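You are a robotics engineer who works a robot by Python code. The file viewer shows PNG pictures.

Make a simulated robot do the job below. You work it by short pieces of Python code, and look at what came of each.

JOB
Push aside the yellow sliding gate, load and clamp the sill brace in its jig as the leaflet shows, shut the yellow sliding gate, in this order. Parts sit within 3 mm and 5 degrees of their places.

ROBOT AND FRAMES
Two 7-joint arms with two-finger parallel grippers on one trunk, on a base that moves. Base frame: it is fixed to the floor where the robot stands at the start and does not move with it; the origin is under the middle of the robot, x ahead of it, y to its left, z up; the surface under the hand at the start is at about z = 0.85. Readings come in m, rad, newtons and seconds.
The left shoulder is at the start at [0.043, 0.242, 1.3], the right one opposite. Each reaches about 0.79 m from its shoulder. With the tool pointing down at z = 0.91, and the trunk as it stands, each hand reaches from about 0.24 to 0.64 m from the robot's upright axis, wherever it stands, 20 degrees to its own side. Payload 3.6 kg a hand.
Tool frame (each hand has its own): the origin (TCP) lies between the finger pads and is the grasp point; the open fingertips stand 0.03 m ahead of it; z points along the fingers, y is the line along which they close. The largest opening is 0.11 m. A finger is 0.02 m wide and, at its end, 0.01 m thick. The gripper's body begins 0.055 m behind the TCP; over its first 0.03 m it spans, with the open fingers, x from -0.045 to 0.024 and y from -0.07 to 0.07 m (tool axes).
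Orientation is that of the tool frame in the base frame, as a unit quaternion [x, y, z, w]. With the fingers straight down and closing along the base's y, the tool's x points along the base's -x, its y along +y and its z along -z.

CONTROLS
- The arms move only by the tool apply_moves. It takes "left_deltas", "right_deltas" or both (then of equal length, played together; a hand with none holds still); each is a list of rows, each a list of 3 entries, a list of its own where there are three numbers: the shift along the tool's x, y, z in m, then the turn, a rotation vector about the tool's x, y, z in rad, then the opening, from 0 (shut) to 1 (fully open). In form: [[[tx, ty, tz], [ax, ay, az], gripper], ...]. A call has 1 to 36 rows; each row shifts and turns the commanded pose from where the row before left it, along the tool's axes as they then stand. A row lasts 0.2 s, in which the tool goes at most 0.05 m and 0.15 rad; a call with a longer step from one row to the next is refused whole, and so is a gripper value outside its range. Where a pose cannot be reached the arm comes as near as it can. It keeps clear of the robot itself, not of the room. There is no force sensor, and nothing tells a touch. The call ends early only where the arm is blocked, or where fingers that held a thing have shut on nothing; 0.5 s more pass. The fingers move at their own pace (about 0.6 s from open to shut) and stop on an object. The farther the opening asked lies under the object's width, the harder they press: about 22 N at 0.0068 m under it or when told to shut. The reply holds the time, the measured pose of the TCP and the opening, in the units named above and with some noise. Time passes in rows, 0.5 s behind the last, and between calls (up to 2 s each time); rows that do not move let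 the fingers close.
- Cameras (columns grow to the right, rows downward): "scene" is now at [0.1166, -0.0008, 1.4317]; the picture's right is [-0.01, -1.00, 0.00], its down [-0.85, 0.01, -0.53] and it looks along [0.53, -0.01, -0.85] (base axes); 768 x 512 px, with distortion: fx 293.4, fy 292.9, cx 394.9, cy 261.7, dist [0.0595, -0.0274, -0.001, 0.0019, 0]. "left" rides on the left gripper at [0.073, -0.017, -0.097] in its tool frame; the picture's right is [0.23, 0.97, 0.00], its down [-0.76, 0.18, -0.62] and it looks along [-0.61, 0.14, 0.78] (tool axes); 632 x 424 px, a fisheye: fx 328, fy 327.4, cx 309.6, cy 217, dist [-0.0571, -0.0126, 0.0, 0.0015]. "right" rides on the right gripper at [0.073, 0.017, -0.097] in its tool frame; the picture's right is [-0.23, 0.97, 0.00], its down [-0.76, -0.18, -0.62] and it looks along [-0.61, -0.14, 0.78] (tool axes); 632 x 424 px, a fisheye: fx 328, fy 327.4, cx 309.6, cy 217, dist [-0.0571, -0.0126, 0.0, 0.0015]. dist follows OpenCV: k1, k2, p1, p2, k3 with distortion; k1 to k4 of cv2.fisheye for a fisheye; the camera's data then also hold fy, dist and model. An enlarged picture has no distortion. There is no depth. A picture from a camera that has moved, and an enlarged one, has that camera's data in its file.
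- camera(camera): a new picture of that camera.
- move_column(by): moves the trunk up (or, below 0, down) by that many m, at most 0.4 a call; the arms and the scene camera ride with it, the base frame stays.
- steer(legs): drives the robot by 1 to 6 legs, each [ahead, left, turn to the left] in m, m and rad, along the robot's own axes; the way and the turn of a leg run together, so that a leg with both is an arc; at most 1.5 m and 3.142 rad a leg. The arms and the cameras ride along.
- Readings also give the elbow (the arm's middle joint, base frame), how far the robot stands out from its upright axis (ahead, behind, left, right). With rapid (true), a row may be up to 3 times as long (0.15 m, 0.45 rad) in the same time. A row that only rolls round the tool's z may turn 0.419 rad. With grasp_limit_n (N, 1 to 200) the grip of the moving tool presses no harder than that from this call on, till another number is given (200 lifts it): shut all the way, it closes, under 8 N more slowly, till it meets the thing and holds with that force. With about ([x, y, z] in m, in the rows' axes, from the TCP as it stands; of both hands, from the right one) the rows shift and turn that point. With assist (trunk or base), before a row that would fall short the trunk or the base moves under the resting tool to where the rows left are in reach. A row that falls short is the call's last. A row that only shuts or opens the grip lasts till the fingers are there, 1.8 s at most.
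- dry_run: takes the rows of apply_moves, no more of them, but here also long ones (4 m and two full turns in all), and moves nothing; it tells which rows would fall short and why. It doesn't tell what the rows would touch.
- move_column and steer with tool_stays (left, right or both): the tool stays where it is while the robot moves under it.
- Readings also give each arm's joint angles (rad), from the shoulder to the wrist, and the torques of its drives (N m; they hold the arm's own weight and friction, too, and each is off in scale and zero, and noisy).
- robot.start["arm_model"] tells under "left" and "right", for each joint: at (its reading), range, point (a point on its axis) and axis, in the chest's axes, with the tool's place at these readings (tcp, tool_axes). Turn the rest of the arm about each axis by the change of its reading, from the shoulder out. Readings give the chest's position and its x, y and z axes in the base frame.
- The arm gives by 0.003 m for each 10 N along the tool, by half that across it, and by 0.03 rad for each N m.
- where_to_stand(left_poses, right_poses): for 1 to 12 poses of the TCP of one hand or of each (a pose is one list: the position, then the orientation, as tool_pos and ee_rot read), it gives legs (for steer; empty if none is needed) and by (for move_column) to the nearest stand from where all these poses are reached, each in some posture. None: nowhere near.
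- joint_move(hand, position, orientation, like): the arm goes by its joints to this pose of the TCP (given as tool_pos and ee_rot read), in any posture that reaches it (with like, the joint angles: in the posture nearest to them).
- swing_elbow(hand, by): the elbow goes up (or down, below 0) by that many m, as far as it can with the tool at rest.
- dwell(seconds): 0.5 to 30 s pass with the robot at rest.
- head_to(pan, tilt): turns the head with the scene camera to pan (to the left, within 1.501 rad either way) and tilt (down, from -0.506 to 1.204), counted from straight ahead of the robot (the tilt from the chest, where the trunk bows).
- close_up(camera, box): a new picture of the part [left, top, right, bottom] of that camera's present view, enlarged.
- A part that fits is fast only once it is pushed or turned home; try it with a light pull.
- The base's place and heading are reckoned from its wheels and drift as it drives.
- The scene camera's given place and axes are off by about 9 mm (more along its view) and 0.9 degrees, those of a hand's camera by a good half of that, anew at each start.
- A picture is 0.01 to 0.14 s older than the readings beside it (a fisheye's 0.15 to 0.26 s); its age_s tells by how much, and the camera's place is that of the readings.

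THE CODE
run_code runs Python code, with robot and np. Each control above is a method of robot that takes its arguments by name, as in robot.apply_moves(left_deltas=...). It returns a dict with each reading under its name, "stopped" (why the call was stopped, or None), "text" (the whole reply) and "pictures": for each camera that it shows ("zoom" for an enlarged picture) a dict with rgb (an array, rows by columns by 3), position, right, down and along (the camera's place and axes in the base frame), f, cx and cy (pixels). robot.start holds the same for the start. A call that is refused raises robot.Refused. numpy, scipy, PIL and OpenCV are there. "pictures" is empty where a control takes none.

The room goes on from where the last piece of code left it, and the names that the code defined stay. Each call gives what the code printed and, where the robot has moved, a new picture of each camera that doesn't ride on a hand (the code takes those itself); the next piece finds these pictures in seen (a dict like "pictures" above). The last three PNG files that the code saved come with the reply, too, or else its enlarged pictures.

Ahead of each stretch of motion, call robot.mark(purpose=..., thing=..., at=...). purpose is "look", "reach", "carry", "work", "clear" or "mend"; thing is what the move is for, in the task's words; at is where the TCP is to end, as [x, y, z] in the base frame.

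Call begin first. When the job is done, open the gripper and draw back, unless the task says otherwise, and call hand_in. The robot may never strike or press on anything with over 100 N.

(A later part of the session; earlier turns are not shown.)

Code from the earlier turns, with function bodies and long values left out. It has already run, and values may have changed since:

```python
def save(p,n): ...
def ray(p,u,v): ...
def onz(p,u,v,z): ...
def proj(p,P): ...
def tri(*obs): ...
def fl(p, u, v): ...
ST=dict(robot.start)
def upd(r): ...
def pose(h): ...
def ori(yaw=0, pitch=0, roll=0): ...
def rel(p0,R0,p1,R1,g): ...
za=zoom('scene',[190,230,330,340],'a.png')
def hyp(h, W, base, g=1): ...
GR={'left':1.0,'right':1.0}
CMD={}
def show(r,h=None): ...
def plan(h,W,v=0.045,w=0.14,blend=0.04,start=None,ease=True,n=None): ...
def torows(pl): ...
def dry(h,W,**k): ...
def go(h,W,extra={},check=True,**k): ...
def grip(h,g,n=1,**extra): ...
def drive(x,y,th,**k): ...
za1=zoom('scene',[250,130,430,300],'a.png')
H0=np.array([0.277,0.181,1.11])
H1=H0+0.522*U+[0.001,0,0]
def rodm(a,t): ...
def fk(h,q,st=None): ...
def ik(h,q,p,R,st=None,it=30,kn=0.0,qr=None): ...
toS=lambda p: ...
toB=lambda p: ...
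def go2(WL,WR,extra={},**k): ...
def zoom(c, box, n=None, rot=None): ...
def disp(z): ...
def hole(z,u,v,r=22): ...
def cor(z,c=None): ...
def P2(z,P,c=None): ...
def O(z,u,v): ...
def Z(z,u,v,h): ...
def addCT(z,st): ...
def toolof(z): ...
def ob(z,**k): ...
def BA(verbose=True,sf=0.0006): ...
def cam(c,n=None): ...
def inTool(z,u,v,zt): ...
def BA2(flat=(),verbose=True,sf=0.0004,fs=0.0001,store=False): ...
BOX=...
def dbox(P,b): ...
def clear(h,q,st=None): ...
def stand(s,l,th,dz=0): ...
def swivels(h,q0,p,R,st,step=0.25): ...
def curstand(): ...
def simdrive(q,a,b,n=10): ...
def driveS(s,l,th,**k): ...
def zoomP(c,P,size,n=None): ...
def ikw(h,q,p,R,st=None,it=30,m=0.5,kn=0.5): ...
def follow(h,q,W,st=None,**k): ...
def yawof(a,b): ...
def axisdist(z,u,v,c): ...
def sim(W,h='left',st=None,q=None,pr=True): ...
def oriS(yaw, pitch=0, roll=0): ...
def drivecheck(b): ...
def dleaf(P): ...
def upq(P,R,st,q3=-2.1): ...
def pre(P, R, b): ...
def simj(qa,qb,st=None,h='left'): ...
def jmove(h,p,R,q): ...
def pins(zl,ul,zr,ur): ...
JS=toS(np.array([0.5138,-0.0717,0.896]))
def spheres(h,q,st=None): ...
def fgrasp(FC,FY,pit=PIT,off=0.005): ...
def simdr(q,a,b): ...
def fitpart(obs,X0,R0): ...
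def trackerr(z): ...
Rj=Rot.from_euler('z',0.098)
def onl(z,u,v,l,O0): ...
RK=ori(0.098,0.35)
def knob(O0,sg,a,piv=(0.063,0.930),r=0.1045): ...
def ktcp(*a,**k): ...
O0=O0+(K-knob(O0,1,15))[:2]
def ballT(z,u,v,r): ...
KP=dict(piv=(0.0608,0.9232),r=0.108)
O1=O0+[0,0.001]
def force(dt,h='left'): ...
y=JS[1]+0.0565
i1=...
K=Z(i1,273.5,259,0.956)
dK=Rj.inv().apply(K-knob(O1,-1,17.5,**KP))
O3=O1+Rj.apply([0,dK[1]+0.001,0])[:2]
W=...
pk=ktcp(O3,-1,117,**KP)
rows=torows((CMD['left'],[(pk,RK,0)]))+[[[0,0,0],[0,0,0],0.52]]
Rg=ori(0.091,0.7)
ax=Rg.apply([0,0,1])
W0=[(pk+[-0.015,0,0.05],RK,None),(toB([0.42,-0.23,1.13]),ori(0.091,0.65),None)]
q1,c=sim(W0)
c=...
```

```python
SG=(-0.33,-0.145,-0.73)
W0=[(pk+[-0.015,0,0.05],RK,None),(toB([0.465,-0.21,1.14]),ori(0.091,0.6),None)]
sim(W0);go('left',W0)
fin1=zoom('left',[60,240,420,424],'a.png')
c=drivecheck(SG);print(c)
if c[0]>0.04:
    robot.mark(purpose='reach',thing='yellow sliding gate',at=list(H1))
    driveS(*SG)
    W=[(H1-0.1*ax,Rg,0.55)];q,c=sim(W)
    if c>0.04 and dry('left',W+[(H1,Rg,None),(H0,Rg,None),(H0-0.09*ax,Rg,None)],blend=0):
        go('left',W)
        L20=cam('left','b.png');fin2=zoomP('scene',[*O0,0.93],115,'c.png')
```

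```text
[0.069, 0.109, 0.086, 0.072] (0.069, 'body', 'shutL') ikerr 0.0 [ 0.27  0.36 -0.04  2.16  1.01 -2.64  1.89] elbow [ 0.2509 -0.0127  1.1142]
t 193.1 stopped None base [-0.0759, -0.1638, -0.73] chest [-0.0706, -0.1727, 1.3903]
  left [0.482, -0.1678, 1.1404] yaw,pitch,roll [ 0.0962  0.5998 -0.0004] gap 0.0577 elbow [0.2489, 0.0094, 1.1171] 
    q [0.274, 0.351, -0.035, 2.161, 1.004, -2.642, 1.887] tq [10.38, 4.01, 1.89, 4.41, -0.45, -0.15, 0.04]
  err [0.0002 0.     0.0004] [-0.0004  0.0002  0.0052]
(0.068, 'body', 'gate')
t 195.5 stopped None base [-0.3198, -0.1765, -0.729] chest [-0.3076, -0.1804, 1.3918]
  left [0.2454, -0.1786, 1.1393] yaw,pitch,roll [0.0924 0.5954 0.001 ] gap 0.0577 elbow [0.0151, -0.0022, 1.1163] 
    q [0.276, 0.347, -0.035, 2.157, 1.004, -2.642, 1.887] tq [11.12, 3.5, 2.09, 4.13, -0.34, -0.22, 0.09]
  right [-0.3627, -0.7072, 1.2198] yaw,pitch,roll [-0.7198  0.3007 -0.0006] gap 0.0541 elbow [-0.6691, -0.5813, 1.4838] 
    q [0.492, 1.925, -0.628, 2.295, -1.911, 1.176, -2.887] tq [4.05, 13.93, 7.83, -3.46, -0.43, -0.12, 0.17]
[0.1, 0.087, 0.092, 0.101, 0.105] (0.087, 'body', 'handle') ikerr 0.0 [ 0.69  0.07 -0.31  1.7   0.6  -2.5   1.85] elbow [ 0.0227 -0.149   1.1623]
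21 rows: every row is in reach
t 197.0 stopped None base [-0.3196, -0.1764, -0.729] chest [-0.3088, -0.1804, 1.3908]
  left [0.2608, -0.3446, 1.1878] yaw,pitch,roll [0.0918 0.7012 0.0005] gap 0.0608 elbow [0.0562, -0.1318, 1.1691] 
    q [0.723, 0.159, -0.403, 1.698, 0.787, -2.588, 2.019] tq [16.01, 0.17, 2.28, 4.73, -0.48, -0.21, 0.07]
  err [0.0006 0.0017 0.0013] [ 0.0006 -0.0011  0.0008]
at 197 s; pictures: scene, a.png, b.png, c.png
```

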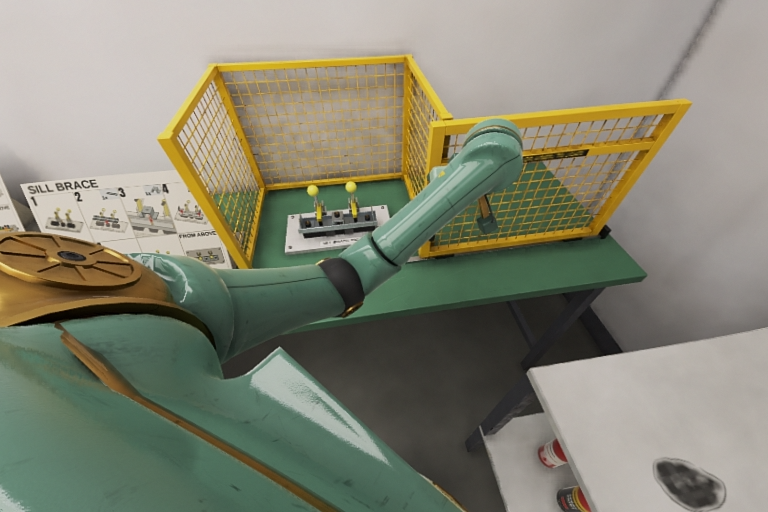

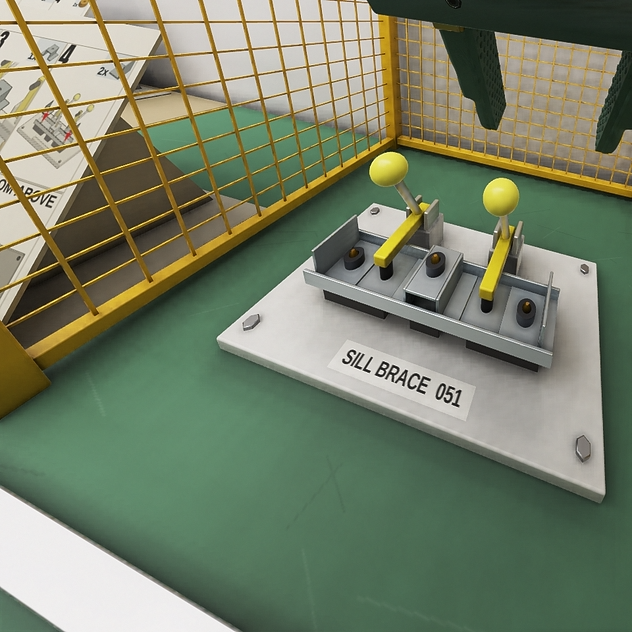

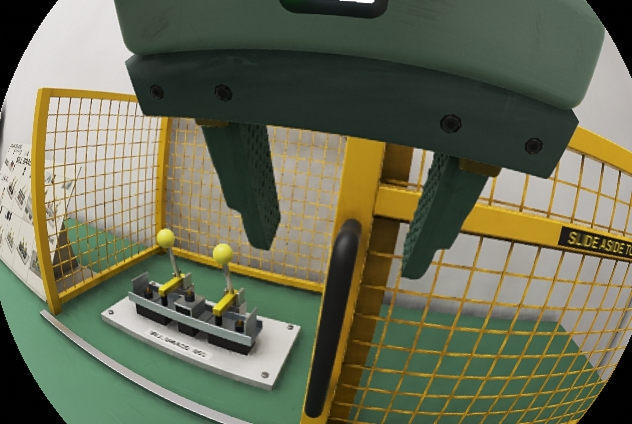

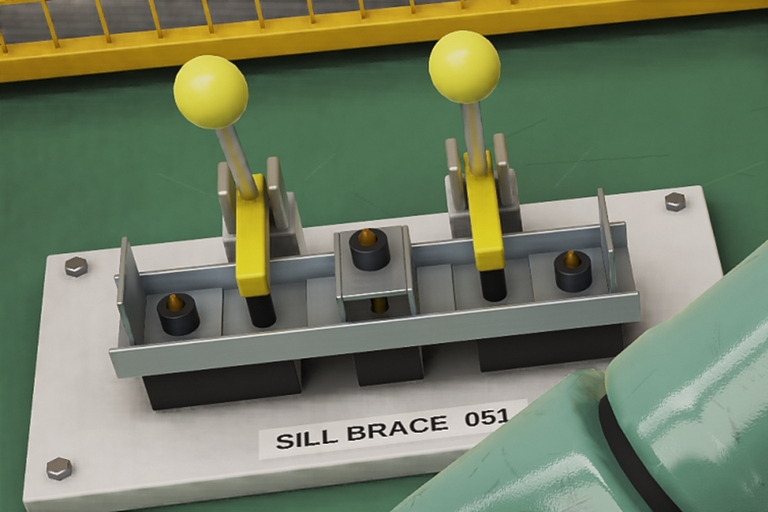

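```python
ht,hb=Z(L20,346,243,1.147),Z(L20,315,408,0.995);print(toS(ht),toS(hb),toS(H1))
print('rail',yawof(Z(L20,44,310,0.86),Z(L20,250,423,0.86)),'jig',yawof(Z(fin2,173,295,0.918),Z(fin2,571,251,0.918)),toS(Z(fin2,367,231,0.946)))
hl=(toS(ht)[1]+toS(hb)[1])/2
if abs(hl-toS(H1)[1])<0.015 and abs(toS(hb)[0]-0.294)<0.012:
    H2=toB([min(toS(hb)[0],0.294)-0.001,hl,1.11])
    go('left',[(H2,Rg,0.4)],v=0.035)
    grip('left',0,grasp_limit_n=15)
    if abs(ST['left_finger_gap']-0.0165)<0.003:
        U2=-np.array([np.sin(0.094),-np.cos(0.094),0])
        robot.mark(purpose='work',thing='yellow sliding gate',at=list(H2+0.522*U2))
        go('left',[(H2+0.5*U2,Rg,None)],v=0.03)
        L21=cam('left','a.png');gz=zoom('scene',[130,105,230,185],'b.png');gz2=zoom('scene',[200,235,300,300],'c.png')
```

```text
[ 0.3025 -0.3679  1.147 ] [ 0.2952 -0.3693  0.995 ] [ 0.2929 -0.3679  1.11  ]
rail 0.10347561365739458 jig 0.09399997290793233 [ 0.5066 -0.1171  0.946 ]
t 198.3 stopped None base [-0.3196, -0.1765, -0.729] chest [-0.3089, -0.1807, 1.3908]
  left [0.3247, -0.3391, 1.1112] yaw,pitch,roll [0.0854 0.6986 0.0008] gap 0.0434 elbow [0.0914, -0.0943, 1.1859] 
    q [0.768, 0.353, -0.583, 1.421, 0.672, -2.046, 1.864] tq [17.2, 1.98, 3.73, 4.88, -0.57, -0.22, 0.08]
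  err [0.0001 0.002  0.0012] [ 0.0007  0.0015 -0.0056]
t 199.7 stopped None base [-0.3196, -0.1765, -0.729] chest [-0.3091, -0.1808, 1.3908]
  left [0.324, -0.3401, 1.1099] yaw,pitch,roll [0.0873 0.6986 0.0001] gap 0.0159 elbow [0.0914, -0.0943, 1.1859] 
    q [0.768, 0.353, -0.581, 1.419, 0.672, -2.044, 1.862] tq [16.23, 2.32, 3.45, 4.0, -0.56, -0.41, 0.09]
t 203.8 stopped None base [-0.3196, -0.1764, -0.729] chest [-0.3084, -0.1813, 1.3921]
  left [0.2746, 0.156, 1.1106] yaw,pitch,roll [ 0.0873  0.703  -0.0001] gap 0.016 elbow [-0.1148, 0.2547, 1.2315] 
    q [-0.846, 0.667, 0.951, 2.084, 1.025, -1.321, 0.991] tq [-2.24, 6.39, 6.82, 1.58, -0.96, -0.16, 0.09]
  err [-0.0031 -0.0007  0.0006] [ 0.0002 -0.003  -0.0037]
at 204 s; pictures: scene, a.png, b.png, c.png
```

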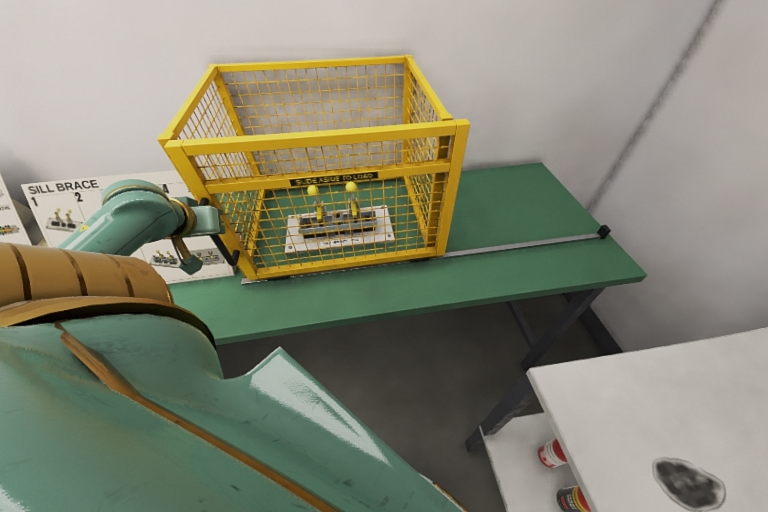

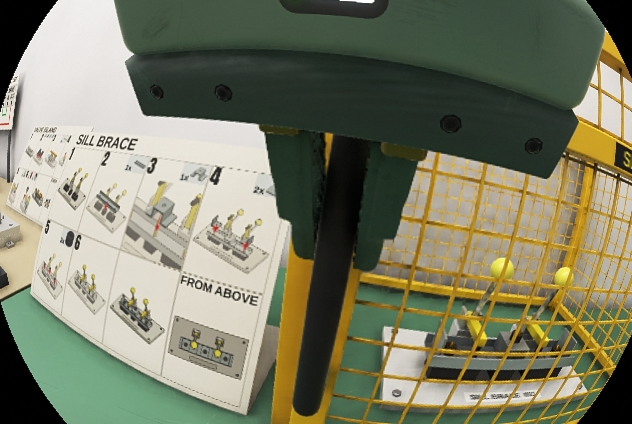

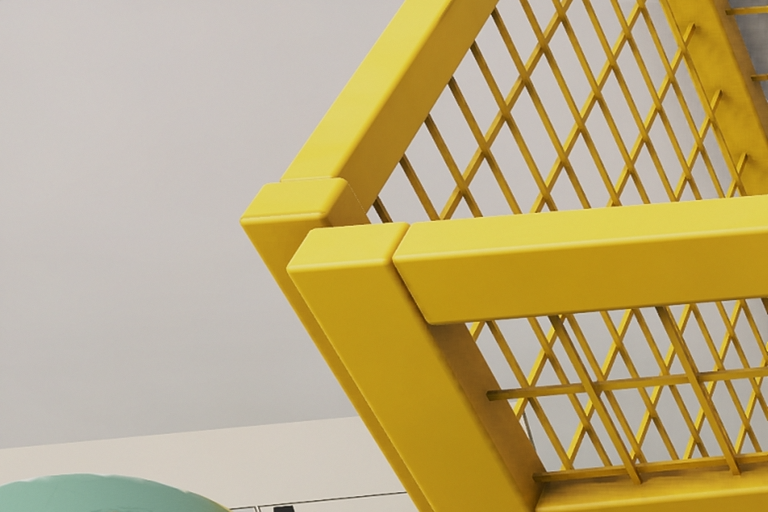

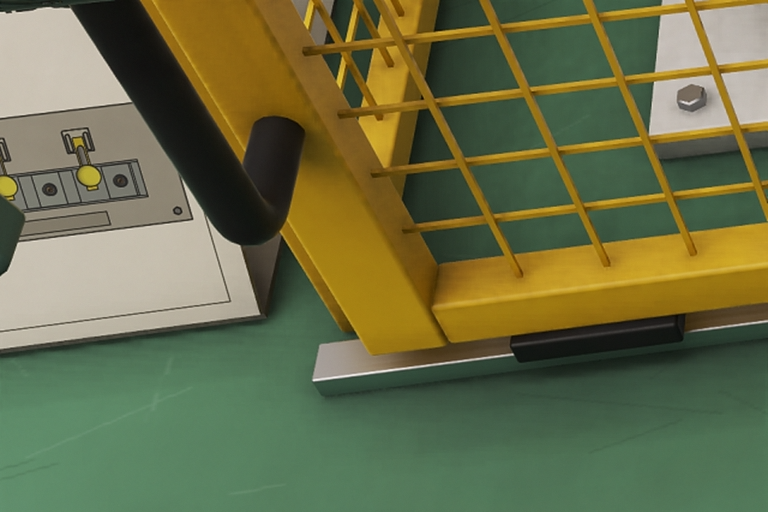

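```python
print(toS(Z(gz2,313,380,0.86))-toS(Z(gz2,372,356,0.868)))
H3=H2+0.5255*U2+[-0.001,0,0]
go('left',[(H3,Rg,None)],v=0.007)
gz=zoom('scene',[130,105,230,185],'b.png');gz2=zoom('scene',[200,235,300,300],'c.png')
```

```text
[-0.0011  0.0235 -0.008 ]
t 205.2 stopped None base [-0.3196, -0.1765, -0.729] chest [-0.3084, -0.1818, 1.3917]
  left [0.2727, 0.1809, 1.112] yaw,pitch,roll [0.088  0.7031 0.0018] gap 0.0159 elbow [-0.126, 0.2499, 1.2214] 
    q [-0.819, 0.611, 1.012, 2.042, 1.073, -1.321, 0.862] tq [-2.07, 7.19, 6.03, 1.28, -1.09, -0.38, 0.21]
  err [-0.0016 -0.0012  0.002 ] [ 0.0021 -0.0029 -0.003 ]
at 205 s; pictures: scene, b.png, c.png
```

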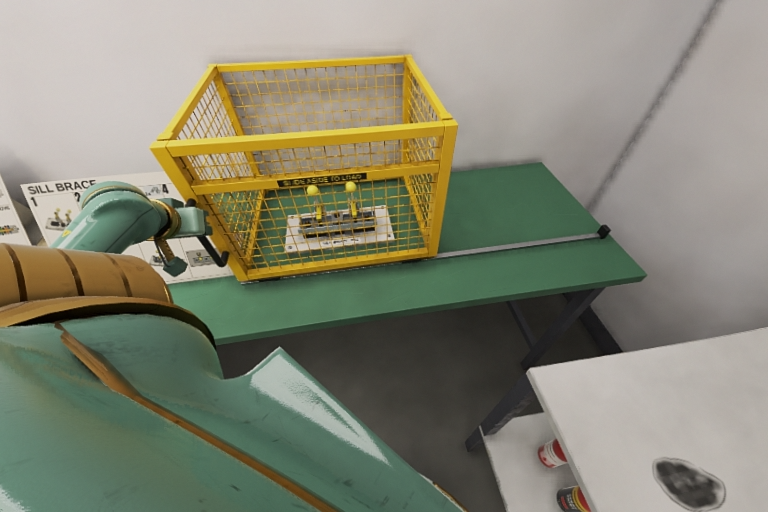

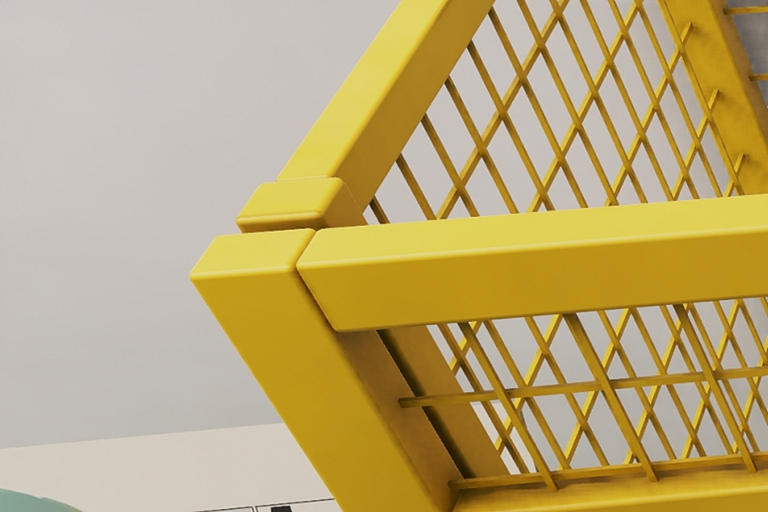

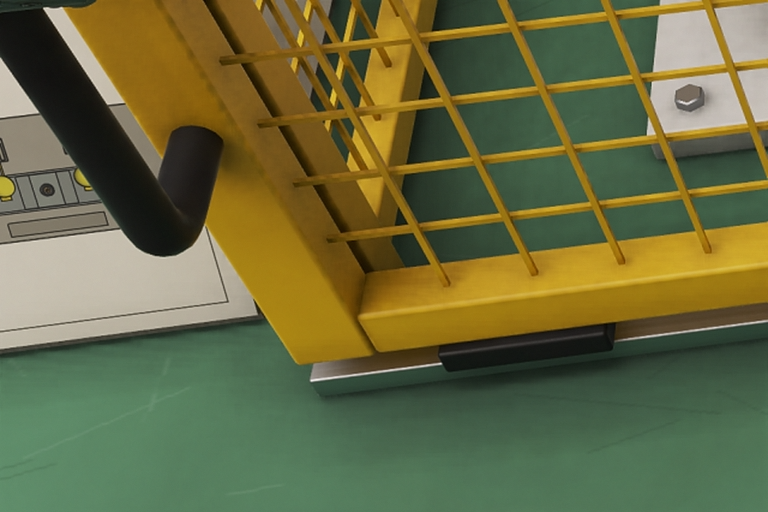

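```python
def gapl(z,r,g):
    R_=toS(Z(z,*r,0.86));o,d=ray(*O(z,*g));o,d=toS(o),toS(d);G=o+d*(R_[0]-0.002-o[0])/d[0];return R_-G,R_-toS(Z(z,*g,0.87))
print('start',gapl(za,(531,450),(523,447)),gapl(za1,(370,385),(366,380)));print('now',gapl(gz2,(310,381),(298,364)))
```

```text
start (array([ 0.002 , -0.0005, -0.0095]), array([ 0.0022, -0.0003, -0.01  ])) (array([ 0.002 , -0.0011, -0.0102]), array([ 0.0019, -0.0012, -0.01  ]))
now (array([ 0.002 ,  0.001 , -0.0127]), array([-0.0003, -0.0004, -0.01  ]))
at 205 s; pictures: none, as the robot has not moved
```

```python
pe=H3-0.1*ax
robot.mark(purpose='clear',thing='yellow sliding gate',at=list(pe+[-0.03,0,-0.02]))
grip('left',0.5)
W=[(H3-0.06*ax,Rg,0.8),(pe+[-0.045,0,-0.025],Rg,1.0)]
if not dry('left',W): W=[(pe,Rg,1.0)]
go('left',W)
gz2=zoom('scene',[200,235,300,300],'a.png');fin3=zoomP('scene',[*O0,0.93],125,'b.png');L22=cam('left','c.png')
```

```text
t 206.0 stopped None base [-0.3196, -0.1764, -0.729] chest [-0.3081, -0.181, 1.3917]
  left [0.2731, 0.1822, 1.1107] yaw,pitch,roll [0.088  0.7031 0.0018] gap 0.0551 elbow [-0.1252, 0.2498, 1.2219] 
    q [-0.819, 0.609, 1.012, 2.04, 1.072, -1.319, 0.859] tq [-1.02, 7.37, 5.6, 3.28, -0.36, 0.21, 0.14]
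4 rows: every row is in reach
t 207.3 stopped None base [-0.3196, -0.1765, -0.729] chest [-0.3095, -0.1787, 1.3909]
  left [0.1657, 0.1738, 1.1631] yaw,pitch,roll [ 0.086   0.7073 -0.004 ] gap 0.1099 elbow [-0.2218, 0.219, 1.1984] 
    q [-0.867, 0.278, 1.264, 2.438, 1.281, -1.59, 0.833] tq [-5.06, 5.06, 4.58, 2.75, -0.19, 0.25, 0.1]
  err [ 0.0006 -0.0024  0.0016] [-0.0034 -0.0076 -0.005 ]
at 207 s; pictures: scene, a.png, b.png, c.png
```

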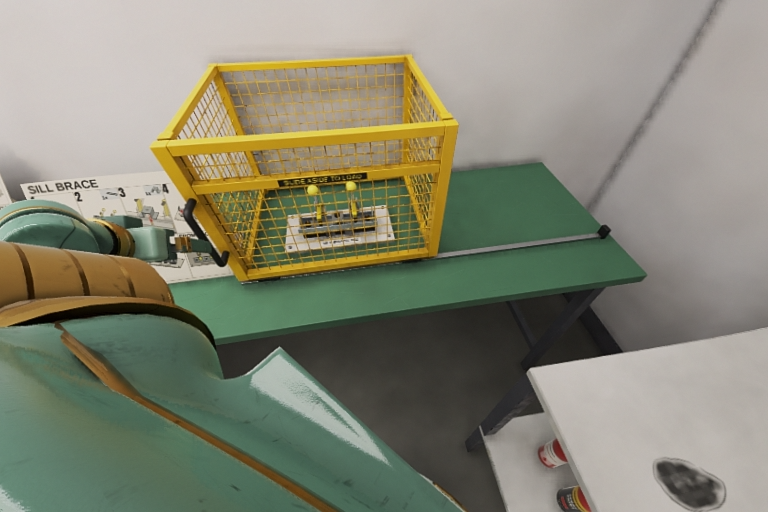

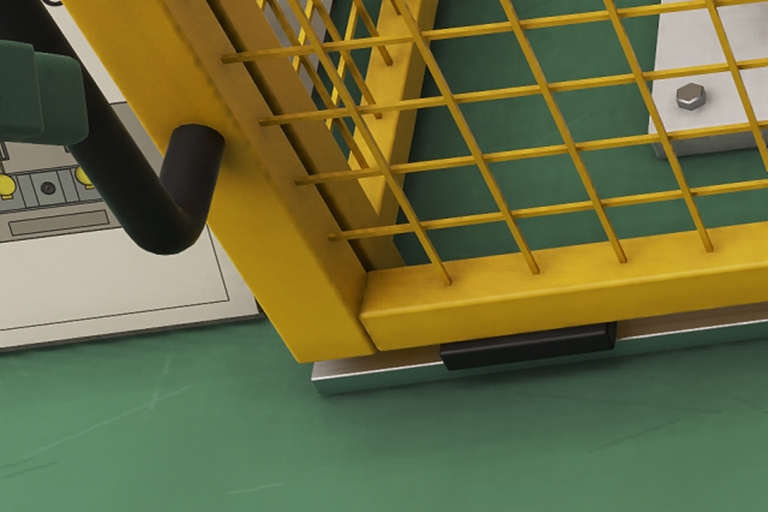

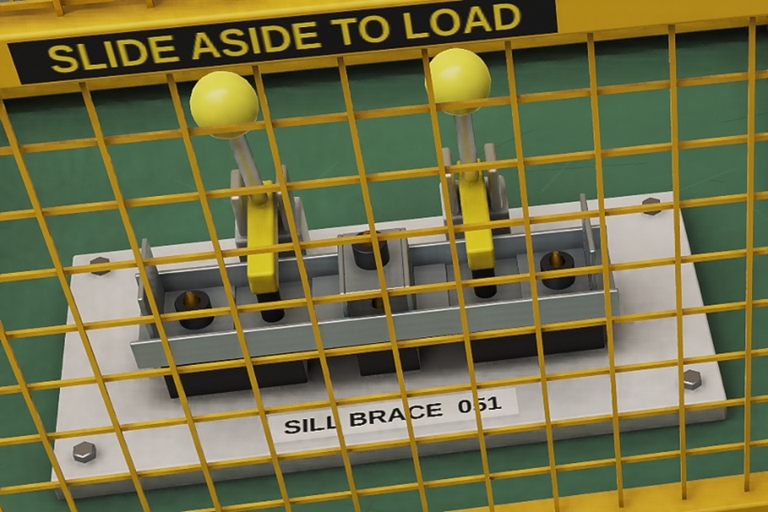

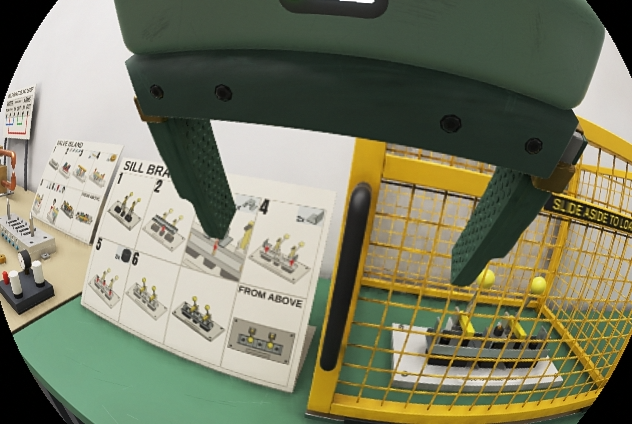

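Request:
hand_in()

```text
Handed in.
```

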